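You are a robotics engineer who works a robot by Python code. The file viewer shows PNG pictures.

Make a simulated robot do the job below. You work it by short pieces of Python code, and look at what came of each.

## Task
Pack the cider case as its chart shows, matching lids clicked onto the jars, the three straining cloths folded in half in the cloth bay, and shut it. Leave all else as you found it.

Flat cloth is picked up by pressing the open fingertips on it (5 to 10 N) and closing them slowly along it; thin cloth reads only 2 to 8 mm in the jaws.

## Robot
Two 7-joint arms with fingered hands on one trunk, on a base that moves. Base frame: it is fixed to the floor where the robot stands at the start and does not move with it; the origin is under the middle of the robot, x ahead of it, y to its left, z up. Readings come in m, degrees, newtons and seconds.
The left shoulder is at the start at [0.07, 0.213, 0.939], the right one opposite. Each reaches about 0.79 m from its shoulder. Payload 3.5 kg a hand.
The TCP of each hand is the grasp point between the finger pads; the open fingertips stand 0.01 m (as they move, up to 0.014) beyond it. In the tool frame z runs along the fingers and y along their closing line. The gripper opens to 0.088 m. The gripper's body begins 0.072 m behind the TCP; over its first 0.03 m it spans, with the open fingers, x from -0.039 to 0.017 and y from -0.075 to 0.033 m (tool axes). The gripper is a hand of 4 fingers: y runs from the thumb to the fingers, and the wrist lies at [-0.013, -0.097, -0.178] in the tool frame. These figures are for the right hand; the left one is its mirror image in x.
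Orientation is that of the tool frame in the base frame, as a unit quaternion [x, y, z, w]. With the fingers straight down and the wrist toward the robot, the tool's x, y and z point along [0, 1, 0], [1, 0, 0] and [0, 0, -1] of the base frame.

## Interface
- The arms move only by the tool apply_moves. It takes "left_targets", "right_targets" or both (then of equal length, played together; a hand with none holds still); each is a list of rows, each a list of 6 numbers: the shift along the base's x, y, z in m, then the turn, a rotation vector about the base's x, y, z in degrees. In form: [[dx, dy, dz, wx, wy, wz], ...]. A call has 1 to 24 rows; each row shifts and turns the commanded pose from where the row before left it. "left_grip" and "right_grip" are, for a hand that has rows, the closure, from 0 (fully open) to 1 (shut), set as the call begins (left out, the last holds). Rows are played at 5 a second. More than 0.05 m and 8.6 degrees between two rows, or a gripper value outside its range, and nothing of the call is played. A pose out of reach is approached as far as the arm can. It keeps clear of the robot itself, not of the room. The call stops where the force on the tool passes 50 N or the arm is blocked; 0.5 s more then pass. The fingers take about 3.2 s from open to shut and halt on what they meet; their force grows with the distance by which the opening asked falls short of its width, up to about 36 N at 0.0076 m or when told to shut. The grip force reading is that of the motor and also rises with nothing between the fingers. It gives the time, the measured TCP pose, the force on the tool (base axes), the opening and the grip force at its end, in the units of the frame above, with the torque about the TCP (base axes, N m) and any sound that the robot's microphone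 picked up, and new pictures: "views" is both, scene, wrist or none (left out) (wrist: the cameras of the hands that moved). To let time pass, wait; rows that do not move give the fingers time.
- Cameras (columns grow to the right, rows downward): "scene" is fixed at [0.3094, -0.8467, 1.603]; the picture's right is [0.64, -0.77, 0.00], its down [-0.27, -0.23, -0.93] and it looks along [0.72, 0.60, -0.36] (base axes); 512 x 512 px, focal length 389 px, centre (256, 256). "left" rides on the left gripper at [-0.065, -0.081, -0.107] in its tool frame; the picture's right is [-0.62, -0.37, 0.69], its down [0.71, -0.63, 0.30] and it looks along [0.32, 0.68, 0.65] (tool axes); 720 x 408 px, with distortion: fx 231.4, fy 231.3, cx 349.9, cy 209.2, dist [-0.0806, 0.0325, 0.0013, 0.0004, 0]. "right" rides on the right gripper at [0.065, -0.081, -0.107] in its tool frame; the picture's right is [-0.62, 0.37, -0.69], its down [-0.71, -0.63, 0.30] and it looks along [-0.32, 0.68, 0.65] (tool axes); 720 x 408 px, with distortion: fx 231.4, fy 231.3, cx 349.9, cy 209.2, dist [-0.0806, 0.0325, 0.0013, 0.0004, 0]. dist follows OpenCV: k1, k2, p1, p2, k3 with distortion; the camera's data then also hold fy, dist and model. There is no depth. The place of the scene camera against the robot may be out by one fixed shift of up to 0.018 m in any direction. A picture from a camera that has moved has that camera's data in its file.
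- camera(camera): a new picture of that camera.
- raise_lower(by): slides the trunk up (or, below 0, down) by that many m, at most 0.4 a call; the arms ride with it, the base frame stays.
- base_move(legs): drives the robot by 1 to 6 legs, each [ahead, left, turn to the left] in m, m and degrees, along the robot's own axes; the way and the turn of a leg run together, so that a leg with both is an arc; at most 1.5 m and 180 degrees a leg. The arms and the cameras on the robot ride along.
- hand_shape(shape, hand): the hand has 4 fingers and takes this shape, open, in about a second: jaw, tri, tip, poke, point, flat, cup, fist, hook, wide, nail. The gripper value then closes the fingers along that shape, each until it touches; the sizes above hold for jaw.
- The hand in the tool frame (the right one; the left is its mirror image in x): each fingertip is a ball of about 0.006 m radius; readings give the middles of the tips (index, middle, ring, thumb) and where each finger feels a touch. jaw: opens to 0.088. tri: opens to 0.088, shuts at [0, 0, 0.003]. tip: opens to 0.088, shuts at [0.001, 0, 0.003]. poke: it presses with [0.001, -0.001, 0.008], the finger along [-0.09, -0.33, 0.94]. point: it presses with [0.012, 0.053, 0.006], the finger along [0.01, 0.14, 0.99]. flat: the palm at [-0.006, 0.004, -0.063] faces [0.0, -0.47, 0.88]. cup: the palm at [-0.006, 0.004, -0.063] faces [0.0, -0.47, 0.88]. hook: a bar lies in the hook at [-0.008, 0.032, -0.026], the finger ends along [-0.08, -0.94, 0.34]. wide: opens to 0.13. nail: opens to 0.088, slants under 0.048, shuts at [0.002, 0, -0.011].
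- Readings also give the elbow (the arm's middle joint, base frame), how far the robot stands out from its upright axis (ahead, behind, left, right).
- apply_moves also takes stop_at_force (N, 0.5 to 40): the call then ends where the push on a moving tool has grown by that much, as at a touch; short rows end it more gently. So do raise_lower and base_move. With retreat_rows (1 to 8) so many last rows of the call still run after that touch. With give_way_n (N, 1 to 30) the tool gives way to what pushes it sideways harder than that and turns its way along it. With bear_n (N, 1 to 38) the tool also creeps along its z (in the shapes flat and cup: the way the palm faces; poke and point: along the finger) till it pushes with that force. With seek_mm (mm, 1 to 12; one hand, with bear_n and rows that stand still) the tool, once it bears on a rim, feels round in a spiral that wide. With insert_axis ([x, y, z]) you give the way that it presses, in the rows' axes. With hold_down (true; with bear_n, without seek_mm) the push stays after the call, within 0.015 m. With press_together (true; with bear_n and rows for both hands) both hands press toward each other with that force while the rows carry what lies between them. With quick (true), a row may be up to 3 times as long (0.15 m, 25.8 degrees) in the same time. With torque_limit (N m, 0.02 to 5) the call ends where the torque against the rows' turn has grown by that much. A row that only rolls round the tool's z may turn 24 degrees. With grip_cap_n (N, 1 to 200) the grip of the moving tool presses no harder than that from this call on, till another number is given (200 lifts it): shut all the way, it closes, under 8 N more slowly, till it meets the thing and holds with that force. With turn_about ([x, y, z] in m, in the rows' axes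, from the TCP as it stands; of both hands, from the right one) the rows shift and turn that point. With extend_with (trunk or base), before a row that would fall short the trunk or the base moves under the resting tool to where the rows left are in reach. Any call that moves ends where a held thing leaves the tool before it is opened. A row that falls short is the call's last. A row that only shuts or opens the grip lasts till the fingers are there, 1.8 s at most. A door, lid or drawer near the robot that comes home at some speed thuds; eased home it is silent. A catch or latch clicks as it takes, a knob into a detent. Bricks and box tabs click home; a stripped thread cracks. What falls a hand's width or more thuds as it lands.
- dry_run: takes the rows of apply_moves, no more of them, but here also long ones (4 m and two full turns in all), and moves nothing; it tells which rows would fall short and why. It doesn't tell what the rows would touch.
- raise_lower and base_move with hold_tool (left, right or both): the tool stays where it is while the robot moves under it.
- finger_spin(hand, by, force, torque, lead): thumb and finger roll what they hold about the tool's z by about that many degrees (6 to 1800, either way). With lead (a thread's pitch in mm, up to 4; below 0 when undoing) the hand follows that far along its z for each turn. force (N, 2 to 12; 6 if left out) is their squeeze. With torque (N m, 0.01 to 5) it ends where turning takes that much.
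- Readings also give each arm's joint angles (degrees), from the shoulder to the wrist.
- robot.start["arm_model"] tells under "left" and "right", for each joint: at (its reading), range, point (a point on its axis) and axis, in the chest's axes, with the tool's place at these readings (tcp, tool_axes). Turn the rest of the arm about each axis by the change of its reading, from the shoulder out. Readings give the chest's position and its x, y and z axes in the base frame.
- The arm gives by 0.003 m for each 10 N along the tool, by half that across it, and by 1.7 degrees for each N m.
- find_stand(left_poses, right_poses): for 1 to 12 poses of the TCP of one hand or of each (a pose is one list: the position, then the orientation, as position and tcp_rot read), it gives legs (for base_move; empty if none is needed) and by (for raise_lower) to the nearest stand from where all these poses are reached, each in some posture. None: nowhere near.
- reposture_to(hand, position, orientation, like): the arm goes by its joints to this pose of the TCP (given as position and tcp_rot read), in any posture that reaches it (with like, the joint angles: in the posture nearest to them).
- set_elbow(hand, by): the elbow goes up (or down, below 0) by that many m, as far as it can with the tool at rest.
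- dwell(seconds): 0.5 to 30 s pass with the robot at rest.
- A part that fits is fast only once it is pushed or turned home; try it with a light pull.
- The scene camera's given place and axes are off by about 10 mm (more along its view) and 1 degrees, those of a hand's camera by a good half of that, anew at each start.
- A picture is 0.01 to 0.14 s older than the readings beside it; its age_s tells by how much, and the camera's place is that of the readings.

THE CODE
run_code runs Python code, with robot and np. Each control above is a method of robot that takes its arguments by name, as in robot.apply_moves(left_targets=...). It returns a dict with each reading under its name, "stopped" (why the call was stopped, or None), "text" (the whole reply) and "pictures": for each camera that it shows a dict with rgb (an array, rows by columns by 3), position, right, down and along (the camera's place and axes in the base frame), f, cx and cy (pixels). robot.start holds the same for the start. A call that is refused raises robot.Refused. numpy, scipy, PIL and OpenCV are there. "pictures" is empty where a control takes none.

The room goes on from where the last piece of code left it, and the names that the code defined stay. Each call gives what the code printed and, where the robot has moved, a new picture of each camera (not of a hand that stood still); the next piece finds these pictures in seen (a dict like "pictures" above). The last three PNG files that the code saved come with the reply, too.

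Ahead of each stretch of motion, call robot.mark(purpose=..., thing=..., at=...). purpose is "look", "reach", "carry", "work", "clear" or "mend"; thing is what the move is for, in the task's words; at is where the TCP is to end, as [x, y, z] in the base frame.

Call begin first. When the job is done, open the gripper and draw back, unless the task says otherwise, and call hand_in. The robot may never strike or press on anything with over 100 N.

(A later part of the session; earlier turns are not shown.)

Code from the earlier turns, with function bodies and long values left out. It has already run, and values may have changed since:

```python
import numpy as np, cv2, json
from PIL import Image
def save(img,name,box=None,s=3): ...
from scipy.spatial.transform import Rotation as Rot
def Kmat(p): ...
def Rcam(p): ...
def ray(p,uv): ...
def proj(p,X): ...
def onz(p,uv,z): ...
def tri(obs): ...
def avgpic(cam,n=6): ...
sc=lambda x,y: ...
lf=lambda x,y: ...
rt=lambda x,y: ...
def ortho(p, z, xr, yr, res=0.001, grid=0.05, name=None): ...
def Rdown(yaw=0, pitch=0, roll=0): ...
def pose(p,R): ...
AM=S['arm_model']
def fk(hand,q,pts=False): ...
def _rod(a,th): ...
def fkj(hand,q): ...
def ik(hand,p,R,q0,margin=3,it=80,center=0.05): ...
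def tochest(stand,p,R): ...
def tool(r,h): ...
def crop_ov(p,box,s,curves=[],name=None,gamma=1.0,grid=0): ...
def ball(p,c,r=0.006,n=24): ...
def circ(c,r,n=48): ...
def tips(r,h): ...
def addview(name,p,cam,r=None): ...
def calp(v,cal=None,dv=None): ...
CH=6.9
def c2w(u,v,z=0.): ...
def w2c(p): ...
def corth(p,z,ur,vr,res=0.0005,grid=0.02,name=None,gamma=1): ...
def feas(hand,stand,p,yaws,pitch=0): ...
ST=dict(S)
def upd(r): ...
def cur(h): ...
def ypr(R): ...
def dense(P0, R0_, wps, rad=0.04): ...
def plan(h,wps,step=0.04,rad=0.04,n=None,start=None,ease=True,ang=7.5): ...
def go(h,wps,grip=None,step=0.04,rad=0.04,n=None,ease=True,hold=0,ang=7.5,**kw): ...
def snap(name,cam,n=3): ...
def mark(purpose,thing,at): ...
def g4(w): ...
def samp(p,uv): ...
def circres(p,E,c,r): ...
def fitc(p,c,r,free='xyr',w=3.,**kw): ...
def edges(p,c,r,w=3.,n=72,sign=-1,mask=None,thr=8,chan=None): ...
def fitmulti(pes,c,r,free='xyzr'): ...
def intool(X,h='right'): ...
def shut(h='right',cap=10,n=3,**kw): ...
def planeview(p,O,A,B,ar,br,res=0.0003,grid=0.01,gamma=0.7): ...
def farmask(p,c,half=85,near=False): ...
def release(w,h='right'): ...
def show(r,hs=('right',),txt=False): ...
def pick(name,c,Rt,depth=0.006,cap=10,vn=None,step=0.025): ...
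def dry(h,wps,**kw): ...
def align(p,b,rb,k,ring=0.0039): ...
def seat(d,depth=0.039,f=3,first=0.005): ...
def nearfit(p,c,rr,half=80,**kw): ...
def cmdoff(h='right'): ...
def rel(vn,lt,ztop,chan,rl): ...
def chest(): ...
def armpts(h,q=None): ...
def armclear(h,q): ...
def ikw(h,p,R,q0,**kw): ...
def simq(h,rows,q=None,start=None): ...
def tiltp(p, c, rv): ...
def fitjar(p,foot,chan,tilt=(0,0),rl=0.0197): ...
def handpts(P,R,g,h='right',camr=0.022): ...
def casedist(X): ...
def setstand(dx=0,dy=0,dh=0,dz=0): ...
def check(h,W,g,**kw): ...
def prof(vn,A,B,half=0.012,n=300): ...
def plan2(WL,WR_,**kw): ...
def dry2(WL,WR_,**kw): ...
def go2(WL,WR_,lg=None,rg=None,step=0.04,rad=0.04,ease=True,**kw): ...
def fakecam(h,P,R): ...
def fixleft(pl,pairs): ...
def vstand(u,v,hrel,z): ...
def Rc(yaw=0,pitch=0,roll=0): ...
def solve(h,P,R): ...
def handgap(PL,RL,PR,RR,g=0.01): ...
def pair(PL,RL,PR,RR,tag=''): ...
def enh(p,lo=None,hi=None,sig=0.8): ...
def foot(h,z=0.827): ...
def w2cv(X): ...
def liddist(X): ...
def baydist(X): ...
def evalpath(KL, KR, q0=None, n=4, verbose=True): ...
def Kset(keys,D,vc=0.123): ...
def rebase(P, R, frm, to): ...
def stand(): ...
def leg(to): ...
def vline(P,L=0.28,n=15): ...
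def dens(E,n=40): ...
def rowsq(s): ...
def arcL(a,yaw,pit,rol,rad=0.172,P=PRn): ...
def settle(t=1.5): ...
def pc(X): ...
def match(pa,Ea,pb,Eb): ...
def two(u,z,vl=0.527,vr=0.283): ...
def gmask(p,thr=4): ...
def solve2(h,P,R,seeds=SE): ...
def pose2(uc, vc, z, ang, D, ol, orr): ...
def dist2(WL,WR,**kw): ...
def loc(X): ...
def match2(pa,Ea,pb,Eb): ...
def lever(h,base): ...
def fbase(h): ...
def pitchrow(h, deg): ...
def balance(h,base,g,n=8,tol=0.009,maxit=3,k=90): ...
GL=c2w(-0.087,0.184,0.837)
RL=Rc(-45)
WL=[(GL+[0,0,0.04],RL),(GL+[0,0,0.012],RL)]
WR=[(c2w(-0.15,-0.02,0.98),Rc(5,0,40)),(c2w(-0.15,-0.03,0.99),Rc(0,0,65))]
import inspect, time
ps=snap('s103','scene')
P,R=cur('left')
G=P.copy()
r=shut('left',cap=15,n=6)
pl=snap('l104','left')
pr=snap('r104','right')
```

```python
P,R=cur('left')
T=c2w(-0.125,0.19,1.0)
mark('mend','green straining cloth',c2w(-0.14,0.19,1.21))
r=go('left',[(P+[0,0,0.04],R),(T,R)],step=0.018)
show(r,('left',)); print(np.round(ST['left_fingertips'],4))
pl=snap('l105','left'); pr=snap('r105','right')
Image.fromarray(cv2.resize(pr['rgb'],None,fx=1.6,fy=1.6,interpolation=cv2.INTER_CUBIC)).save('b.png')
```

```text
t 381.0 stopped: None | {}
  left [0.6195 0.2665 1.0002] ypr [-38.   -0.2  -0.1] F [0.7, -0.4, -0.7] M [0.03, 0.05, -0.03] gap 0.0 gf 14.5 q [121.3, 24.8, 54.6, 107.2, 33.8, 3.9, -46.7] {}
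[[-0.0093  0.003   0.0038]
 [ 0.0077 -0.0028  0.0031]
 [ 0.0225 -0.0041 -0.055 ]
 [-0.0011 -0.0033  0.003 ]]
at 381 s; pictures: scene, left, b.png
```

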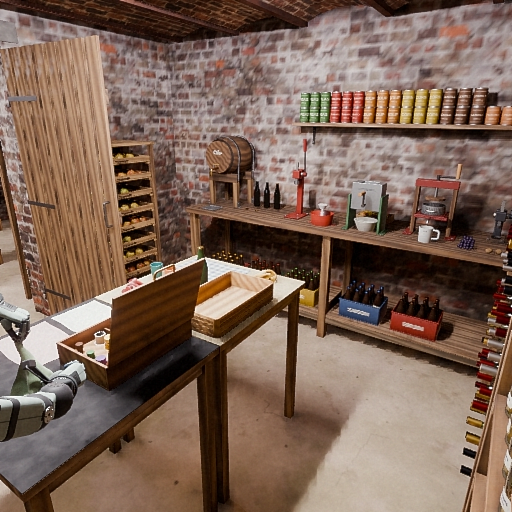

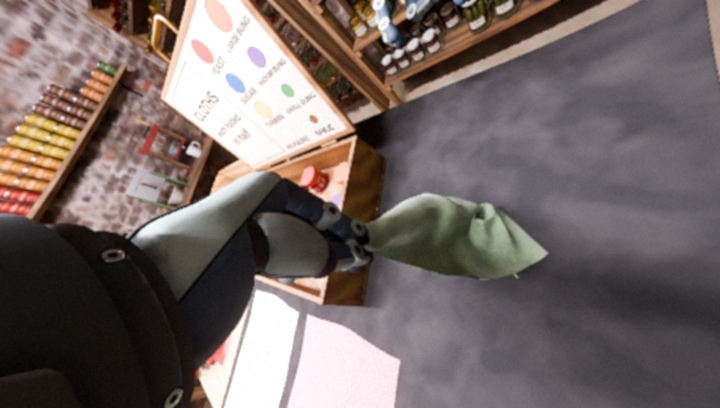

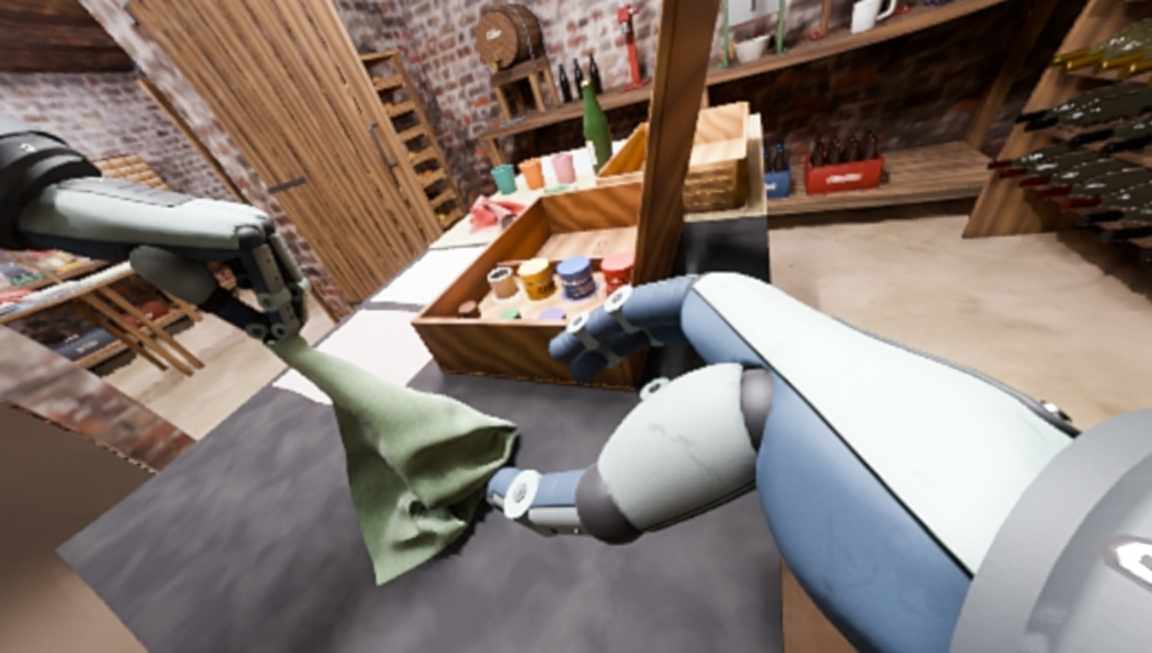

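```python
P,R=cur('left')
T=c2w(-0.14,0.19,1.21); R2=Rc(-45,15,0)
ok=dry('left',[(T,R2)],step=0.02); print(ok)
if ok:
    r=go('left',[(T,R2)],step=0.02)
    show(r,('left',)); print(np.round(ST['left_fingertips'],4))
    settle(2)
    pl=snap('l106','left'); pr=snap('r106','right'); ps=snap('s106','scene')
    Image.fromarray(cv2.resize(pr['rgb'],None,fx=1.6,fy=1.6,interpolation=cv2.INTER_CUBIC)).save('b.png')
    crop_ov(ps,(0,200,160,420),4,name='c.png',grid=20);
```

```text
True
t 384.1 stopped: None | {}
  left [0.6063 0.2643 1.2103] ypr [-38.1  15.1   0.1] F [0.3, 0.3, -0.4] M [-0.02, 0.01, -0.04] gap 0.0 gf 14.7 q [143.6, 34.6, 64.3, 111.2, 38.6, -7.2, -40.5] {}
[[-0.0093  0.003   0.0038]
 [ 0.0077 -0.0028  0.0031]
 [ 0.0225 -0.0041 -0.055 ]
 [-0.0011 -0.0033  0.003 ]]
at 388 s; pictures: scene, left, b.png, c.png
```

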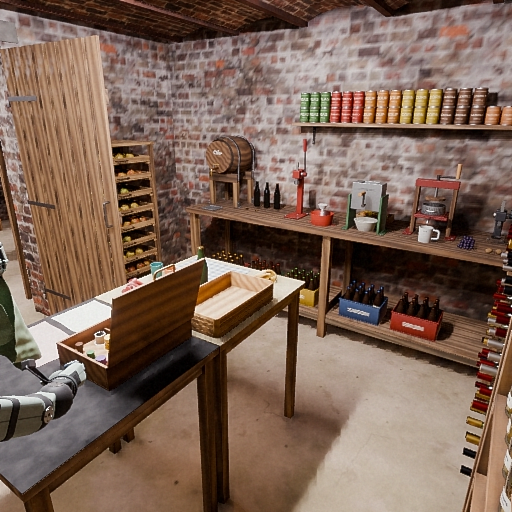

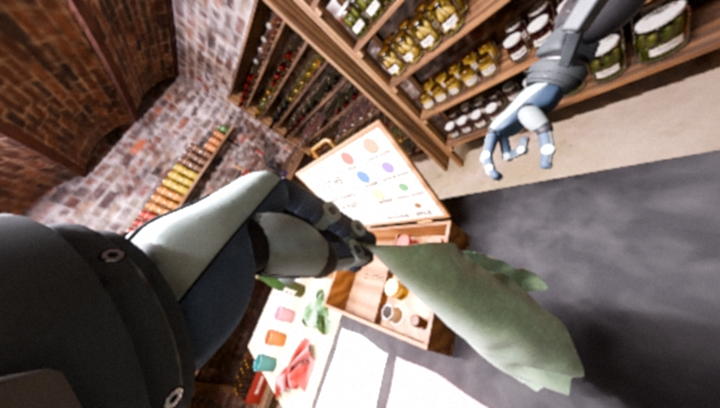

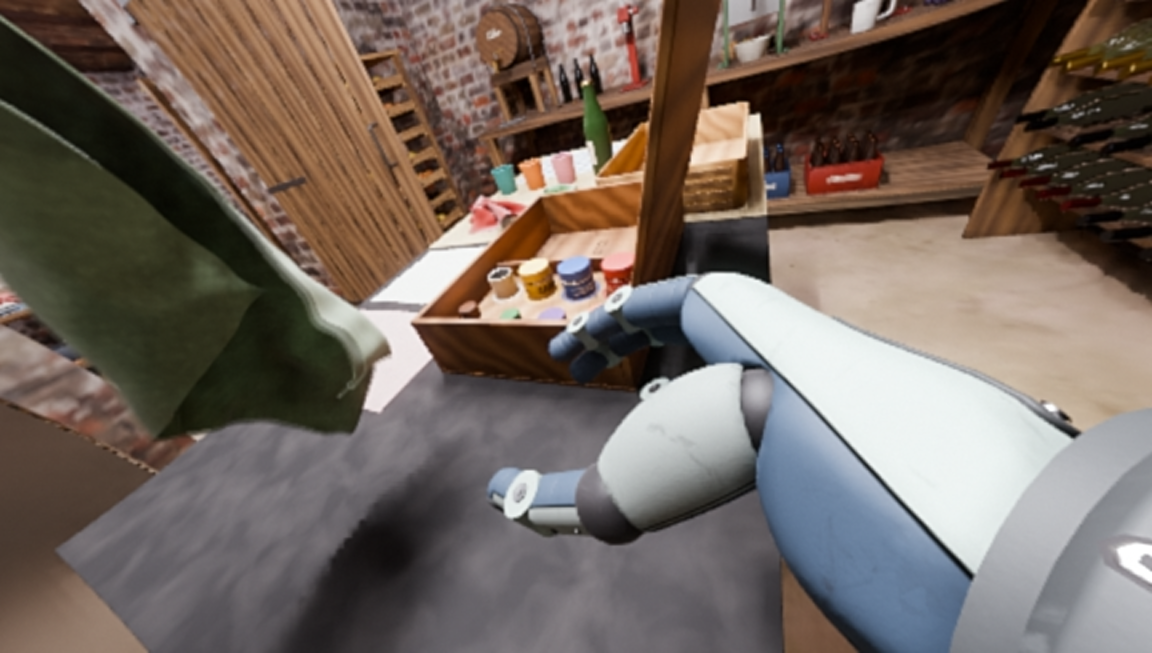

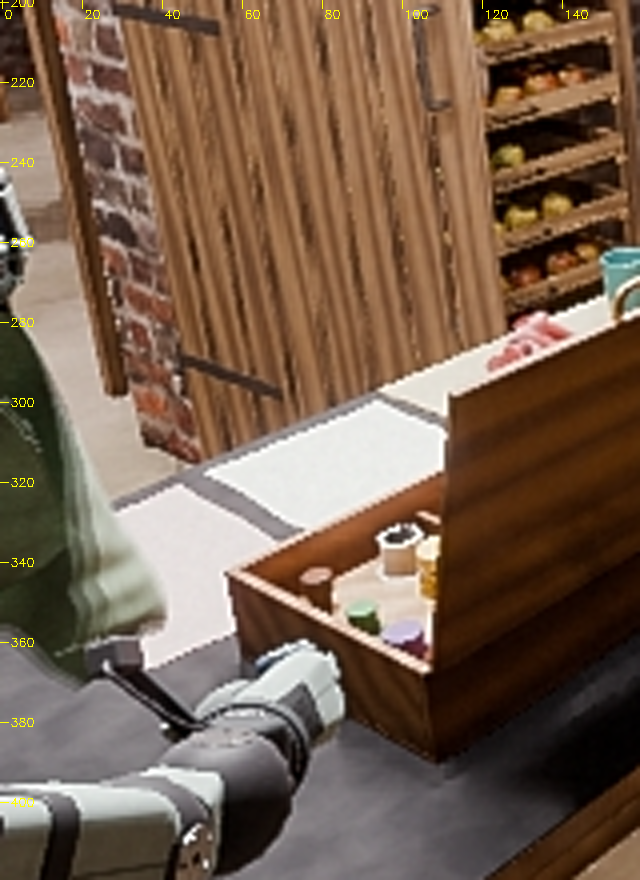

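```python
settle(2.4)
ims=[robot.camera(camera='right') for _ in range(1)]
print(type(ims[0]), ims[0].keys() if isinstance(ims[0],dict) else '')
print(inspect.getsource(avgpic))
pl=snap('l107','left',1); pr=snap('r107','right',1); ps=snap('s107','scene',1)
crop_ov(pr,(0,0,330,330),3,name='b.png',gamma=0.6,grid=20)
crop_ov(pl,(340,180,620,408),3.5,name='a.png',gamma=0.9,grid=20)
crop_ov(ps,(0,240,100,400),6,name='c.png',grid=10,gamma=0.7);
```

```text
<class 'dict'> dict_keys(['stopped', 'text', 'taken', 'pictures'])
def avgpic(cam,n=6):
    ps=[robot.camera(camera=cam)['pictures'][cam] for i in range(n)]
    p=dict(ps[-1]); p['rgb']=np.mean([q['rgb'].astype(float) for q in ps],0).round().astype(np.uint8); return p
at 391 s; pictures: b.png, a.png, c.png
```

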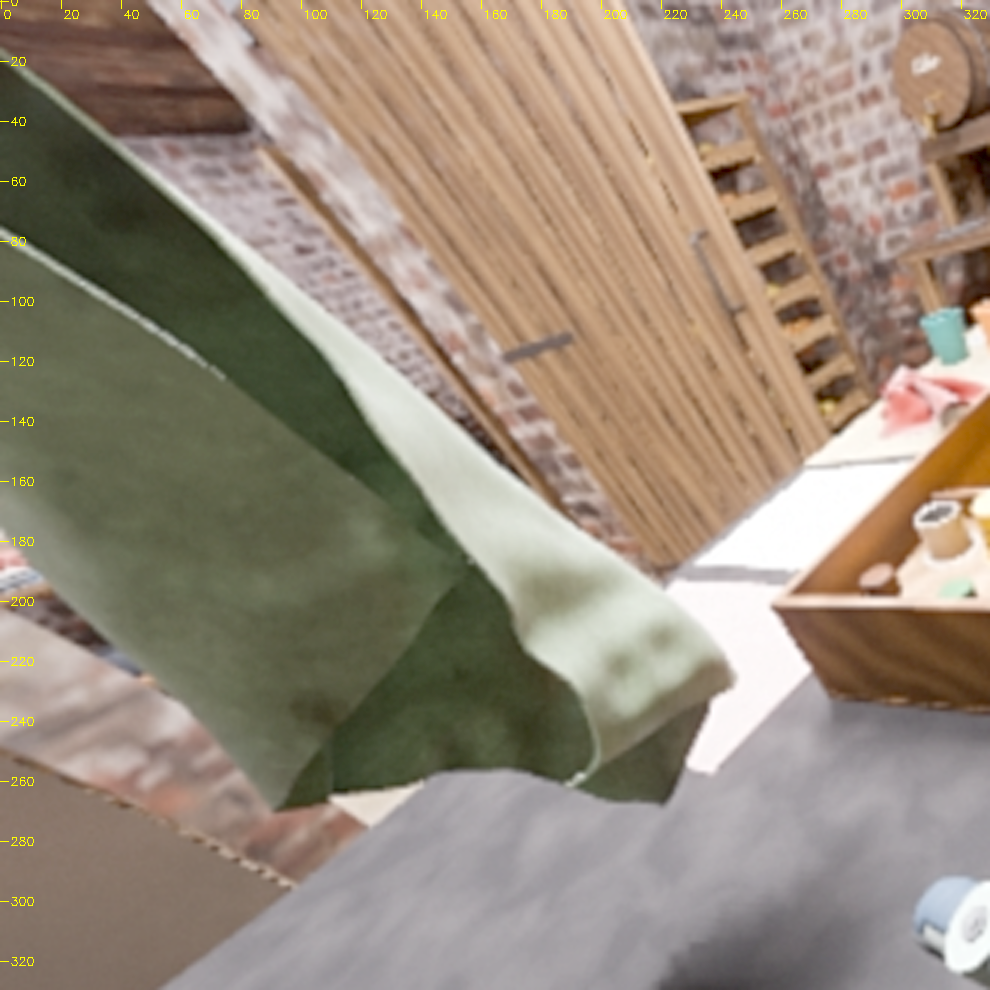

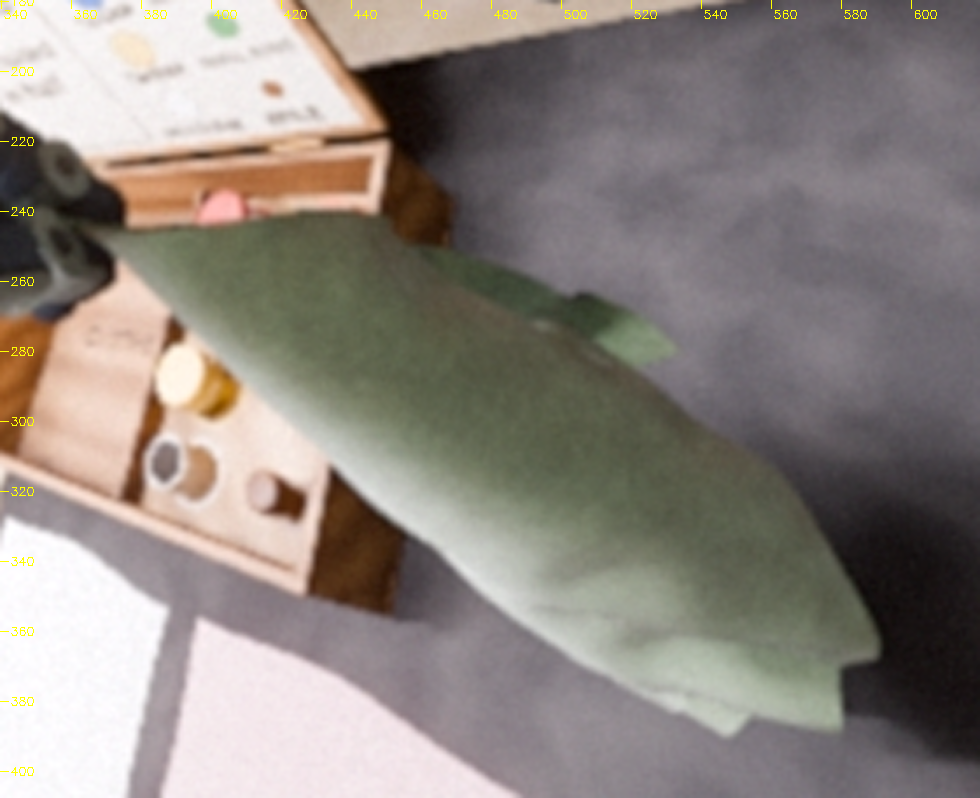

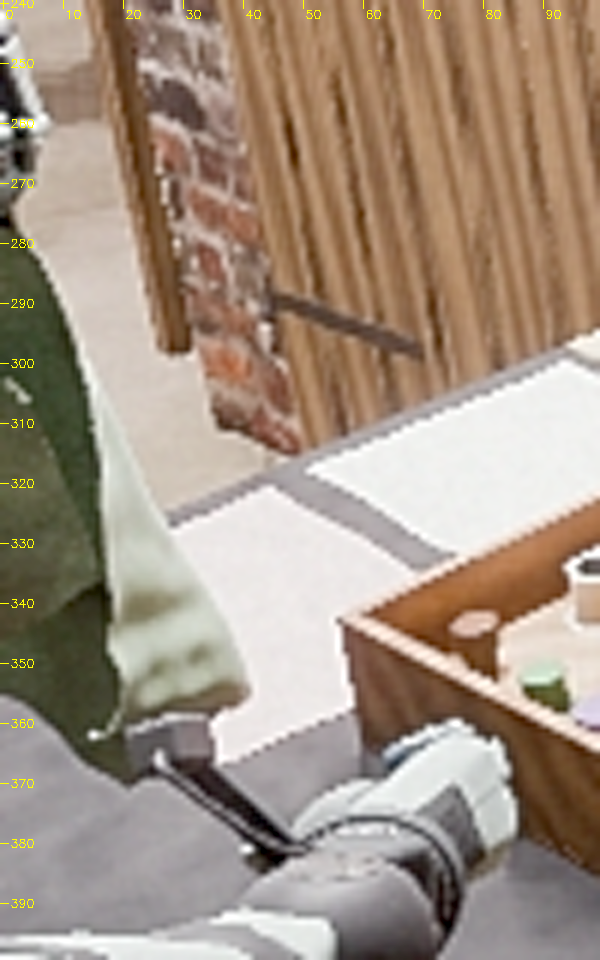

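```python
PL,RL_=cur('left')
def T3(n,obs):
    X,e=tri(obs); print(n,pc(X),e,'dist',round(float(np.linalg.norm(X-PL)),3)); return X
A=T3('A',[(pr,(156,186)),(ps,(17,337))])
B=T3('B',[(pr,(189,262)),(ps,(14.5,362)),(pl,(533,280))])
B2=T3('B lr',[(pr,(189,262)),(pl,(533,280))])
C=T3('C',[(pr,(222,268)),(pl,(548,390))])
C=T3('C2',[(pr,(222,268)),(pl,(580,388))])
F1=T3('fold near',[(pr,(91,270)),(pl,(591,367))])
print(proj(pl,A))
for uv in [(505,264),(480,256),(458,250)]:
    for uv2 in [(197,236),(172,213),(160,189),(135,150),(110,118)]:
        X,e=tri([(pl,uv),(pr,uv2)])
        if np.abs(e).max()<5: print(uv,uv2,pc(X),e)
```

```text
A [-0.151  0.138  1.044] [[-3.0, 2.6], [1.2, -0.6]] dist 0.175
B [-0.171  0.134  0.977] [[-0.7, -4.4], [2.0, -0.2], [7.6, 2.2]] dist 0.241
B lr [-0.168  0.133  0.976] [[3.2, -5.0], [5.6, 1.2]] dist 0.243
C [-0.135  0.24   0.87 ] [[-5.2, 7.6], [-13.4, -7.2]] dist 0.344
C2 [-0.154  0.221  0.883] [[-12.1, 15.3], [-30.3, -16.1]] dist 0.329
fold near [-0.212  0.205  0.999] [[2.6, -2.3], [4.6, 1.6]] dist 0.224
[[496.4969 264.0737]]
(505, 264) (172, 213) [-0.153  0.131  1.022] [[2.7, 0.8], [1.7, -2.7]]
(505, 264) (160, 189) [-0.153  0.134  1.04 ] [[-4.8, -1.7], [-3.1, 4.7]]
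(480, 256) (135, 150) [-0.144  0.139  1.073] [[-3.5, -1.5], [-2.2, 3.7]]
(458, 250) (110, 118) [-0.139  0.144  1.099] [[-1.2, -0.6], [-0.7, 1.5]]
at 391 s; pictures: none, as the robot has not moved
```

```python
settle(2.4)
pl=snap('l108','left',2); pr=snap('r108','right',2); ps=snap('s108','scene',2)
crop_ov(pr,(120,140,270,290),6,name='b.png',gamma=0.6,grid=10)
crop_ov(pl,(440,220,560,320),8,name='a.png',gamma=0.7,grid=10)
crop_ov(ps,(0,310,60,380),12,name='c.png',grid=10,gamma=0.7);
print(pc(pr['position']),pc(pl['position']),pc(ps['position']))
```

```text
[-0.227 -0.098  1.094] [-0.262  0.22   1.295] [-0.569 -0.876  1.598]
at 392 s; pictures: b.png, a.png, c.png
```

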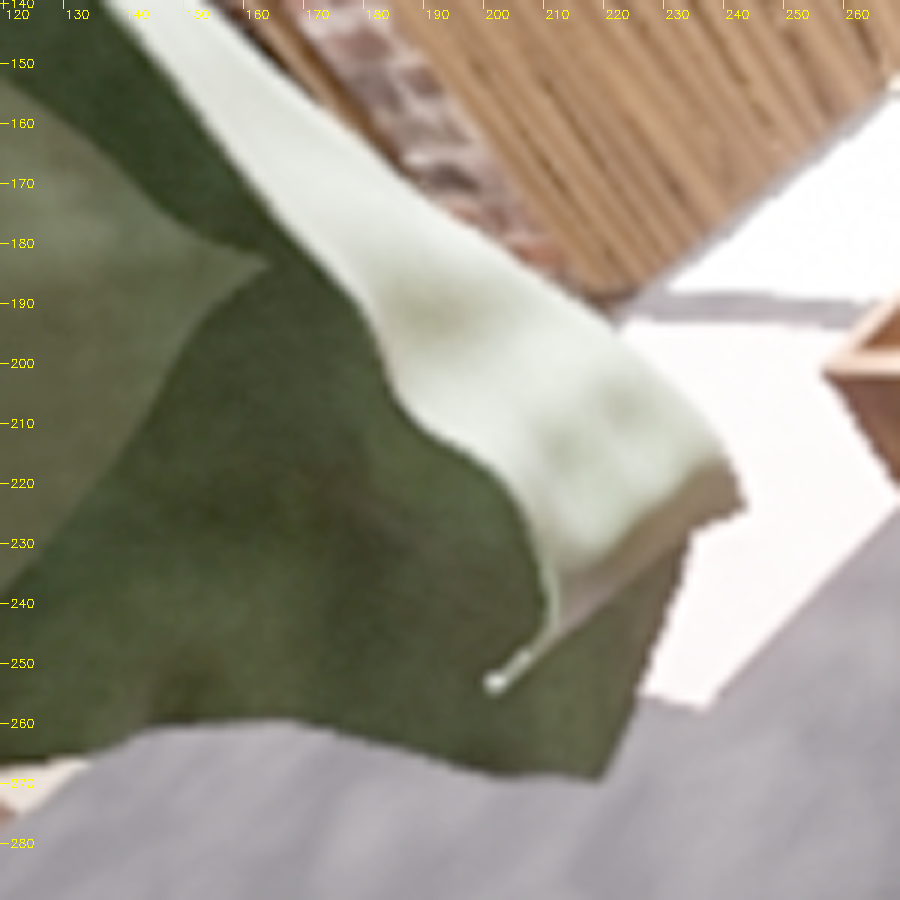

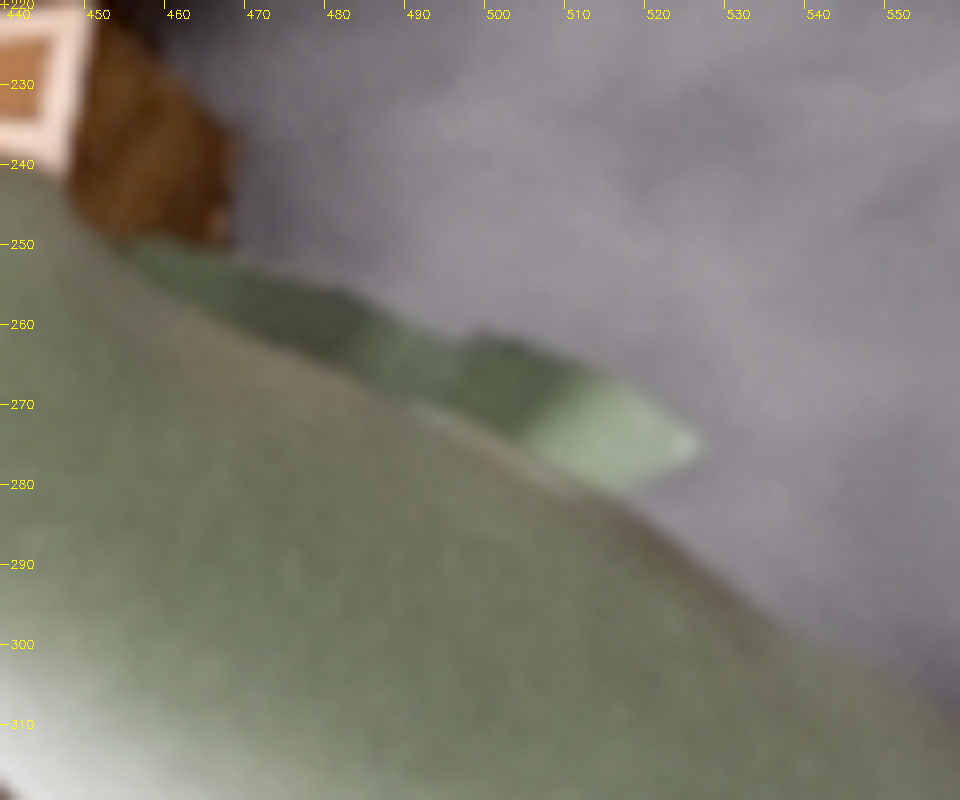

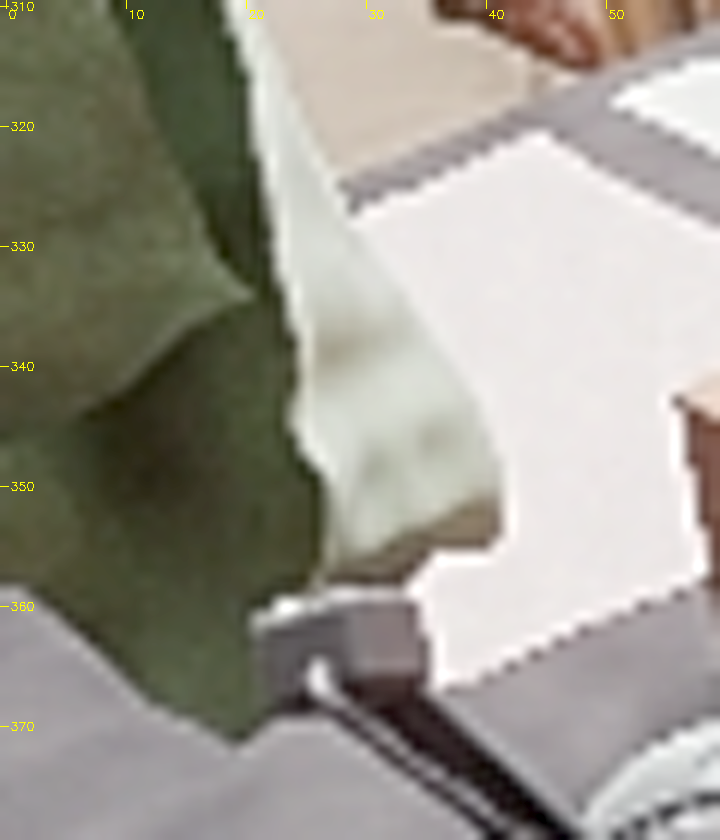

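```python
upd(robot.dwell(seconds=5))
pl=snap('l109','left',1); pr=snap('r109','right',1); ps=snap('s109','scene',1)
a=crop_ov(pr,(120,140,270,290),5,gamma=0.6,grid=10)
time.sleep(0.45)
pr2=snap('r109b','right',1)
b=crop_ov(pr2,(120,140,270,290),5,gamma=0.6,grid=10)
Image.fromarray(np.hstack([a,b])).save('b.png')
crop_ov(pl,(440,220,560,320),8,name='a.png',gamma=0.7,grid=10)
crop_ov(ps,(0,310,60,380),12,name='c.png',grid=10,gamma=0.7);
```

```text
at 397 s; pictures: scene, b.png, a.png, c.png
```

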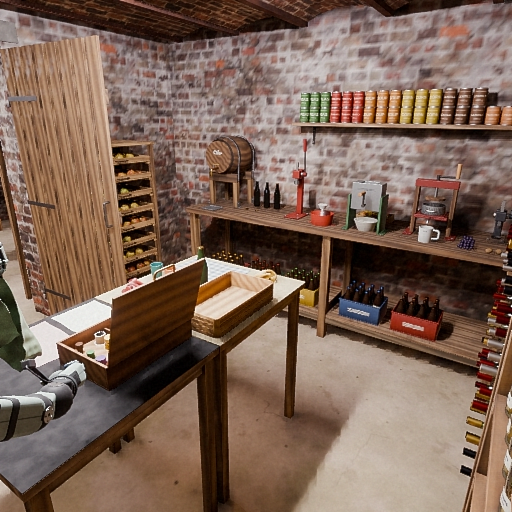

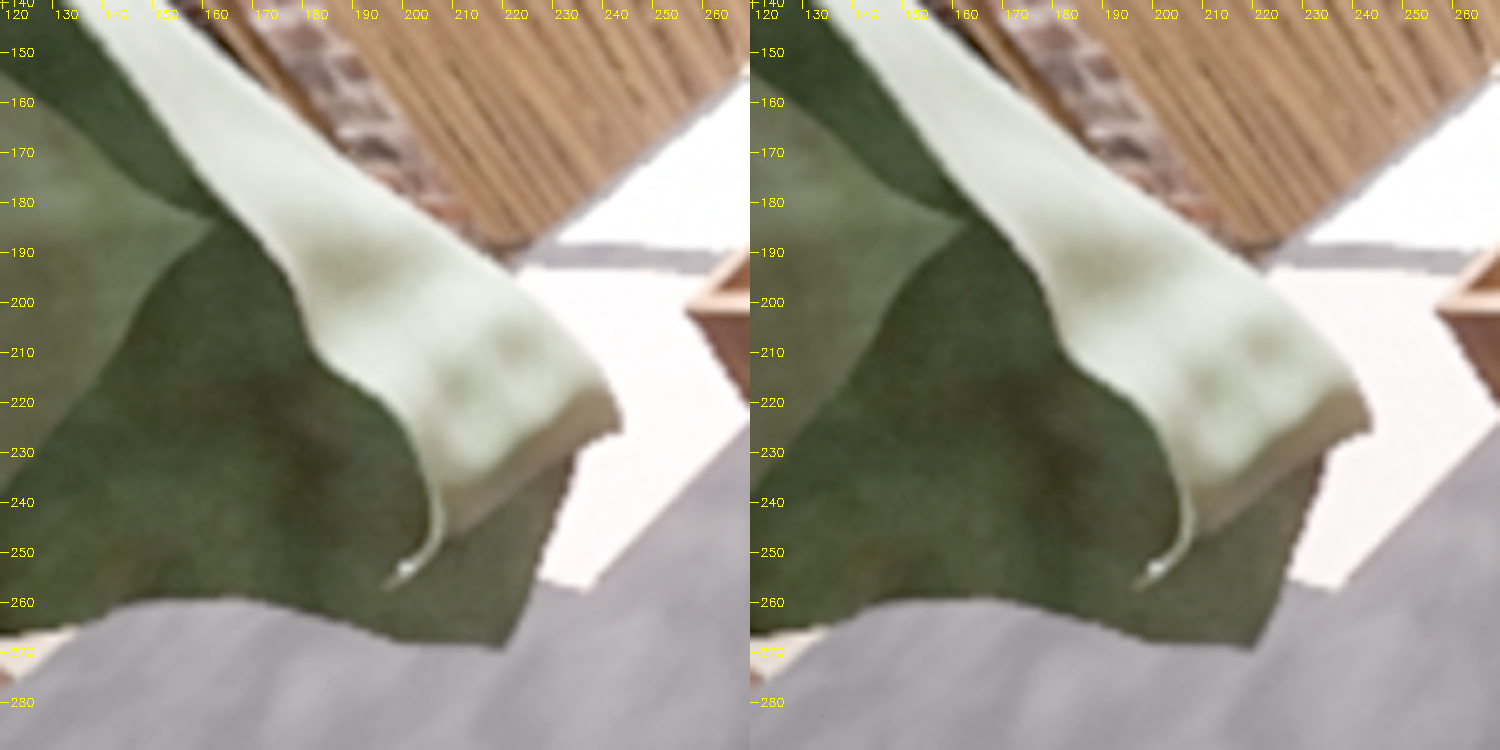

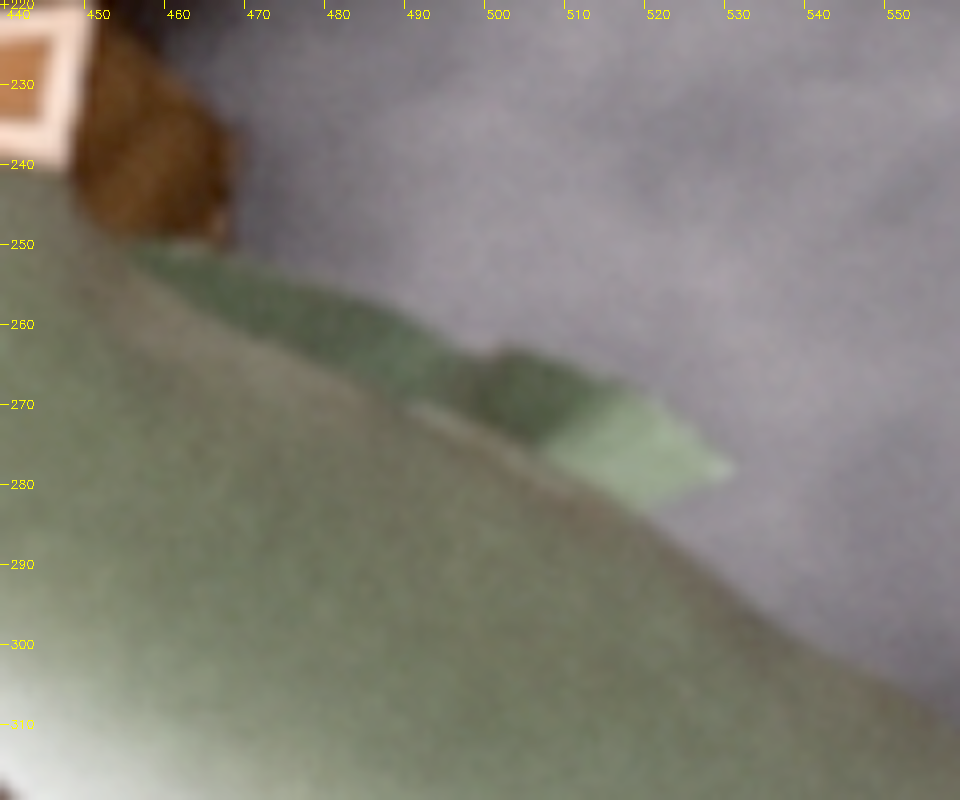

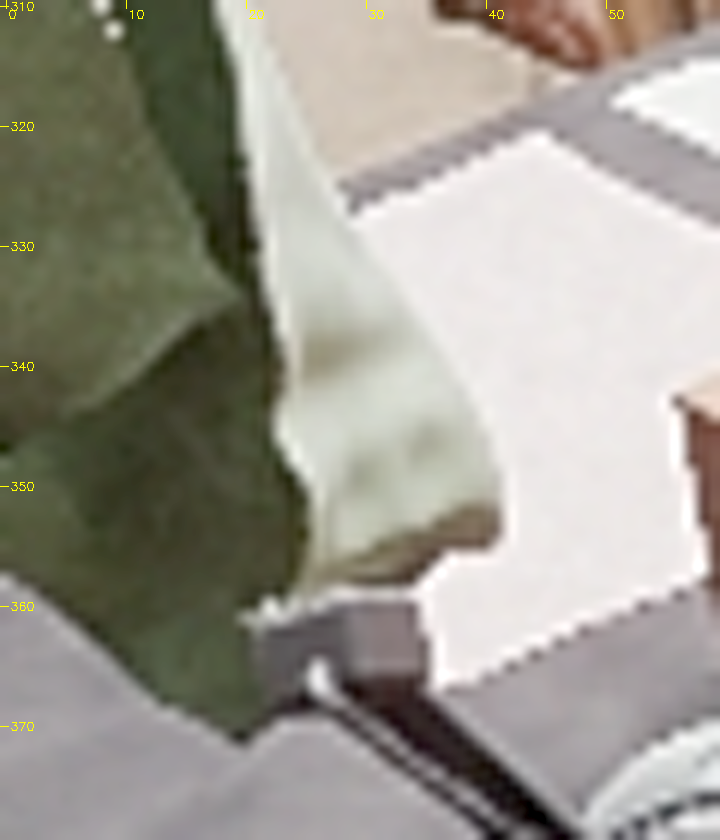

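```python
B=T3('B',[(pr,(196,257)),(pl,(531.5,278))])
B3=T3('B3',[(pr,(196,257)),(pl,(531.5,278)),(ps,(19.5,361))])
A=T3('A',[(pr,(163,184)),(ps,(19.5,334.5))])
Ff=T3('far fold',[(pr,(244,226)),(ps,(41,355))])
# long edge
ER=np.array([(196,257),(204,251),(207.5,243),(205,232),(200,223),(192,217),(183,211),(179,200),(172,190),(160,177),(150,162),(135,140)],float)
EL=np.array([(531.5,278),(524,272),(518,267),(510,265),(503,263),(498,264),(490,259),(480,255.5),(468,252),(460,249.5)],float)
def dens(E,n=200):
    s=np.r_[0,np.cumsum(np.linalg.norm(np.diff(E,axis=0),axis=1))]; t=np.linspace(0,s[-1],n); return np.c_[np.interp(t,s,E[:,0]),np.interp(t,s,E[:,1])]
ELd=dens(EL,80)
for uv in ER:
    best=min(((np.abs(np.array(tri([(pr,uv),(pl,w)])[1])-np.array(tri([(pr,(196,257)),(pl,(531.5,278))])[1])).sum(),i) for i,w in enumerate(ELd)))
    X,e=tri([(pr,uv),(pl,ELd[best[1]])]); print(uv,ELd[best[1]].round(),pc(X),e)
X,e=tri([(pl,(519,283)),(pr,(213,244))]);print(pc(X),e)
X,e=tri([(pl,(519,283)),(pr,(220,240))]);print(pc(X),e)
X,e=tri([(pl,(519,283)),(pr,(207,248))]);print(pc(X),e)
```

```text
B [-0.164  0.13   0.975] [[1.6, -2.6], [2.9, 0.7]] dist 0.244
B3 [-0.164  0.131  0.976] [[0.4, -3.3], [2.8, 0.7], [0.3, 0.4]] dist 0.243
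A [-0.139  0.154  1.039] [[-1.6, 1.3], [0.7, -0.3]] dist 0.175
far fold [-0.093  0.162  0.943] [[-1.4, -0.4], [0.5, 0.4]] dist 0.272
[196. 257.] [532. 278.] [-0.164  0.13   0.975] [[1.6, -2.6], [2.9, 0.7]]
[204. 251.] [524. 272.] [-0.157  0.124  0.977] [[1.7, -2.9], [3.0, 0.7]]
[207.5 243. ] [516. 267.] [-0.151  0.12   0.983] [[1.7, -3.0], [3.0, 0.8]]
[205. 232.] [509. 265.] [-0.145  0.121  0.992] [[1.6, -2.8], [2.8, 0.8]]
[200. 223.] [503. 263.] [-0.143  0.123  1.001] [[1.7, -3.0], [2.9, 0.9]]
[192. 217.] [501. 263.] [-0.144  0.126  1.009] [[1.6, -2.8], [2.7, 0.9]]
[183. 211.] [499. 264.] [-0.145  0.129  1.018] [[1.6, -2.8], [2.7, 0.9]]
[179. 200.] [492. 260.] [-0.142  0.129  1.028] [[1.6, -2.7], [2.7, 0.9]]
[172. 190.] [487. 258.] [-0.14   0.13   1.038] [[1.6, -2.8], [2.7, 1.0]]
[160. 177.] [481. 256.] [-0.14   0.133  1.051] [[1.4, -2.6], [2.4, 0.9]]
[150. 162.] [471. 253.] [-0.137  0.135  1.065] [[1.6, -3.2], [2.9, 1.2]]
[135. 140.] [460. 250.] [-0.134  0.138  1.083] [[1.3, -2.8], [2.4, 1.1]]
[-0.145  0.135  0.968] [[-0.5, -0.2], [-0.3, 0.5]]
[-0.141  0.134  0.966] [[-3.5, -1.1], [-1.9, 3.2]]
[-0.149  0.137  0.97 ] [[2.4, 0.7], [1.3, -2.2]]
at 397 s; pictures: none, as the robot has not moved
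```

```python
print(pc(cur('right')[0]),ST['right_joint angles'],np.array(AM['right']['range']).tolist())
G=c2w(-0.139,0.131,0.982)
for o in [(-45,0,60),(-45,-15,60),(-35,-10,65),(-55,-10,50),(-45,-20,45),(-30,-15,60),(-60,-10,65)]:
    Rg=Rc(*o); q,ep,er,js=ikw('right',G,Rg,np.array(ST['right_joint angles'],float),it=60)
    rg=np.array(AM['right']['range'])
    Rz=Rot.from_euler('z',-CH,degrees=True).as_matrix()
    print(o,np.round(q),round(ep,4),round(er,2),'margin',np.minimum(q-rg[:,0],rg[:,1]-q).min().round(),'y',np.round(Rz@Rg[:,1],2),'z',np.round(Rz@Rg[:,2],2),dry('right',[(G-Rg[:,2]*0.07,Rg),(G,Rg)]))
```

```text
[-0.151 -0.03   0.991] [105.6, 66.8, 40.7, 103.6, -13.4, -19.6, -25.0] [[-66.0, 170.0], [-23.0, 147.0], [-147.0, 147.0], [2.0, 144.0], [-84.0, 84.0], [-115.0, 115.0], [-172.0, 172.0]]
(-45, 0, 60) [ 79.  37.  71. 126.  -7.  79. -15.] 0.0 0.0 margin 18.0 y [ 0.71 -0.71  0.  ] z [ 0.61  0.61 -0.5 ] True
(-45, -15, 60) [ 98.  30.  67. 124.  49.  59.  58.] 0.0 0.0 margin 20.0 y [ 0.68 -0.68 -0.26] z [ 0.52  0.7  -0.48] True
(-35, -10, 65) [ 96.  39.  54. 125.  -3.  57.   8.] 0.0 0.0 margin 19.0 y [ 0.81 -0.56 -0.17] z [ 0.46  0.78 -0.42] True
(-55, -10, 50) [104.  11.  67. 118.  83.  47.  94.] 0.0 0.0 margin 1.0 y [ 0.56 -0.81 -0.17] z [ 0.56  0.53 -0.63] True
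(-45, -20, 45) [116.  22.  56. 119.  48.  32.  64.] 0.0 0.0 margin 25.0 y [ 0.66 -0.66 -0.34] z [ 0.33  0.67 -0.66] True
(-30, -15, 60) [105.  38.  52. 123.  11.  43.  22.] 0.0 0.0 margin 21.0 y [ 0.84 -0.48 -0.26] z [ 0.32  0.81 -0.48] True
(-60, -10, 65) [ 74.  30.  72. 123. -22.  93. -13.] 0.0 0.0 margin 21.0 y [ 0.49 -0.85 -0.17] z [ 0.75  0.52 -0.42] True
at 397 s; pictures: scene
```

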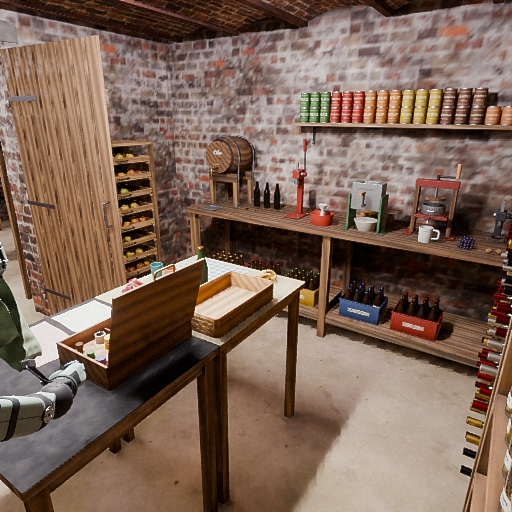

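```python
G=c2w(-0.141,0.129,0.979); Rg=Rc(-42,-15,60)
mark('mend','green straining cloth',G)
r=go('right',[(G-Rg[:,2]*0.09,Rg),(G-Rg[:,2]*0.04,Rg)],grip=g4(0.05),step=0.03)
show(r,('right',))
pl=snap('l110','left',1); pr=snap('r110','right',1)
def ghost(h,P_,R_,w):
    sx=1 if h=='right' else -1
    return [(np.array([P_+R_@np.array([0,y,0.003]) for y in np.linspace(-w/2,w/2,15)]),(255,0,0)),(np.array([P_+R_[:,2]*0.003]),(0,0,255))]
crop_ov(pr,(160,40,480,340),3,curves=ghost('right',G,Rg,0.05),name='b.png',gamma=0.7,grid=20)
crop_ov(pl,(440,180,620,330),5,curves=ghost('right',G,Rg,0.05),name='a.png',gamma=0.7,grid=10);
```

```text
t 399.1 stopped: None | {}
  right [0.5959 0.1732 0.9981] ypr [-35.1 -14.9  59.7] F [-0.4, -0.4, 0.1] M [0.02, 0.0, 0.01] gap 0.0484 gf 0.1 q [113.4, 34.5, 50.1, 132.7, 31.7, 55.4, 51.9] {}
at 399 s; pictures: scene, right, b.png, a.png
```

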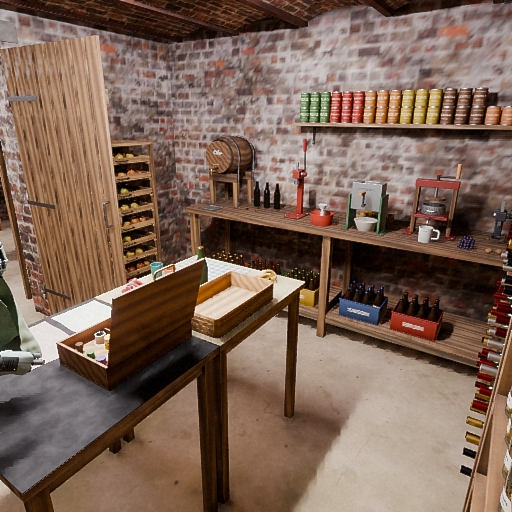

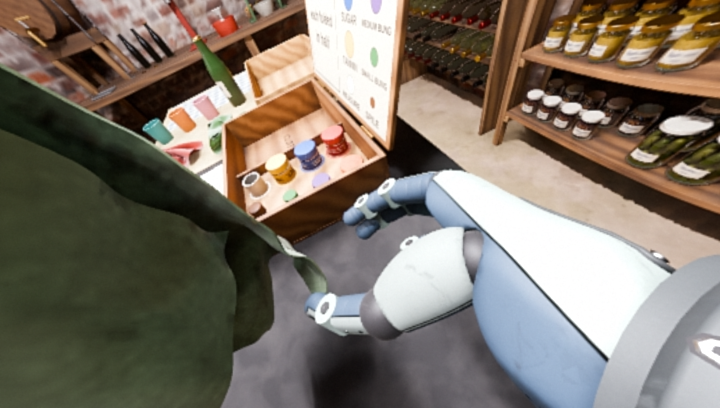

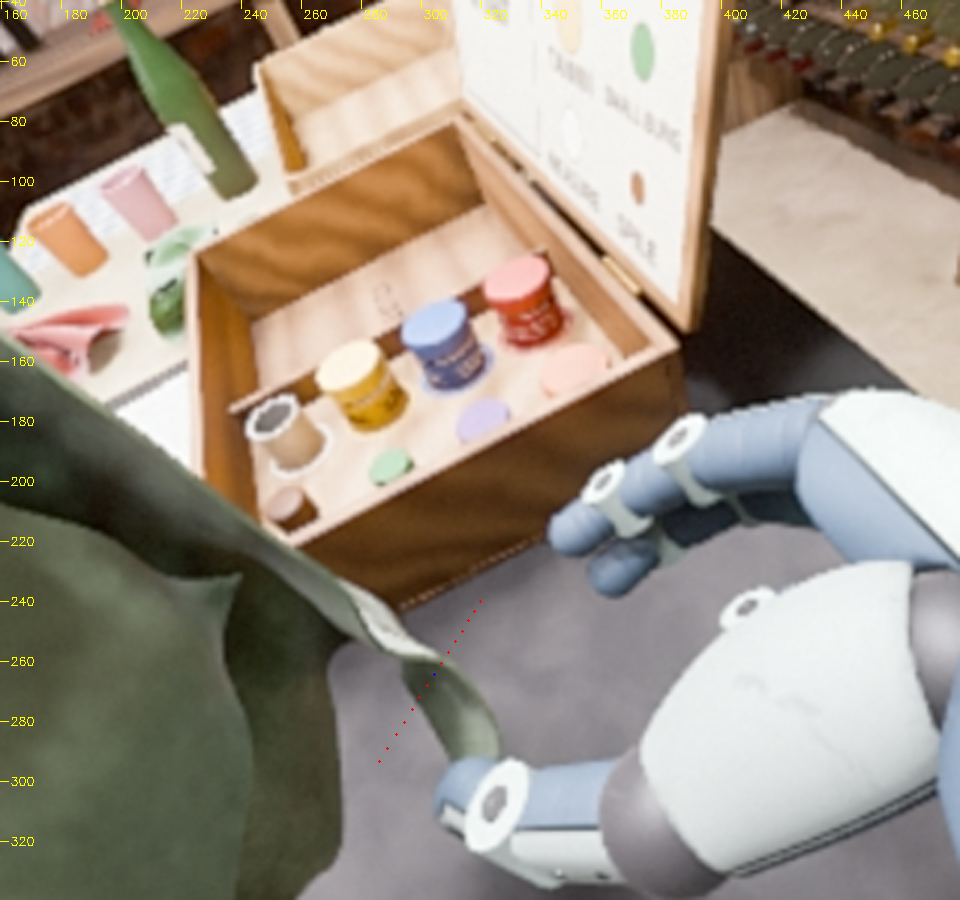

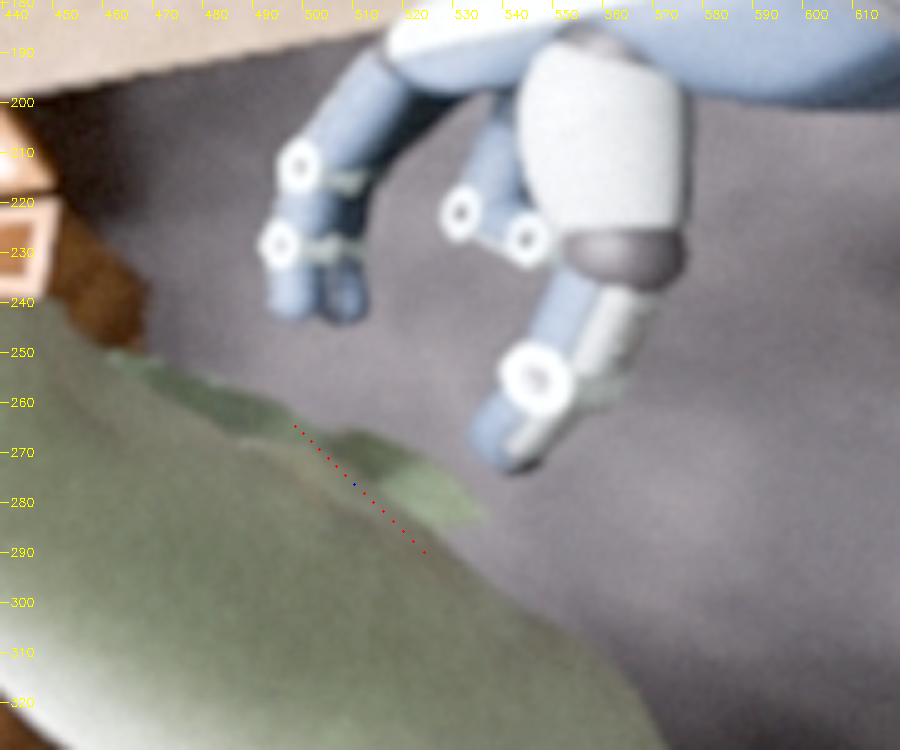

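```python
G=c2w(-0.142,0.131,0.978)
r=go('right',[(G,Rg)],step=0.015)
show(r,('right',))
pl=snap('l111','left',1); pr=snap('r111','right',1)
crop_ov(pr,(240,160,440,340),5,curves=ghost('right',G,Rg,0.05),name='b.png',gamma=0.7,grid=20)
crop_ov(pl,(440,180,620,330),5,curves=ghost('right',G,Rg,0.05),name='a.png',gamma=0.7,grid=10);
```

```text
t 404.0 stopped: None | {}
  right [0.6103 0.2046 0.9784] ypr [-35.2 -14.9  60.1] F [-0.4, -0.3, 0.0] M [0.02, -0.01, -0.01] gap 0.0484 gf 0.0 q [108.5, 27.2, 51.7, 125.9, 31.4, 56.9, 53.8] {}
at 404 s; pictures: scene, right, b.png, a.png
```

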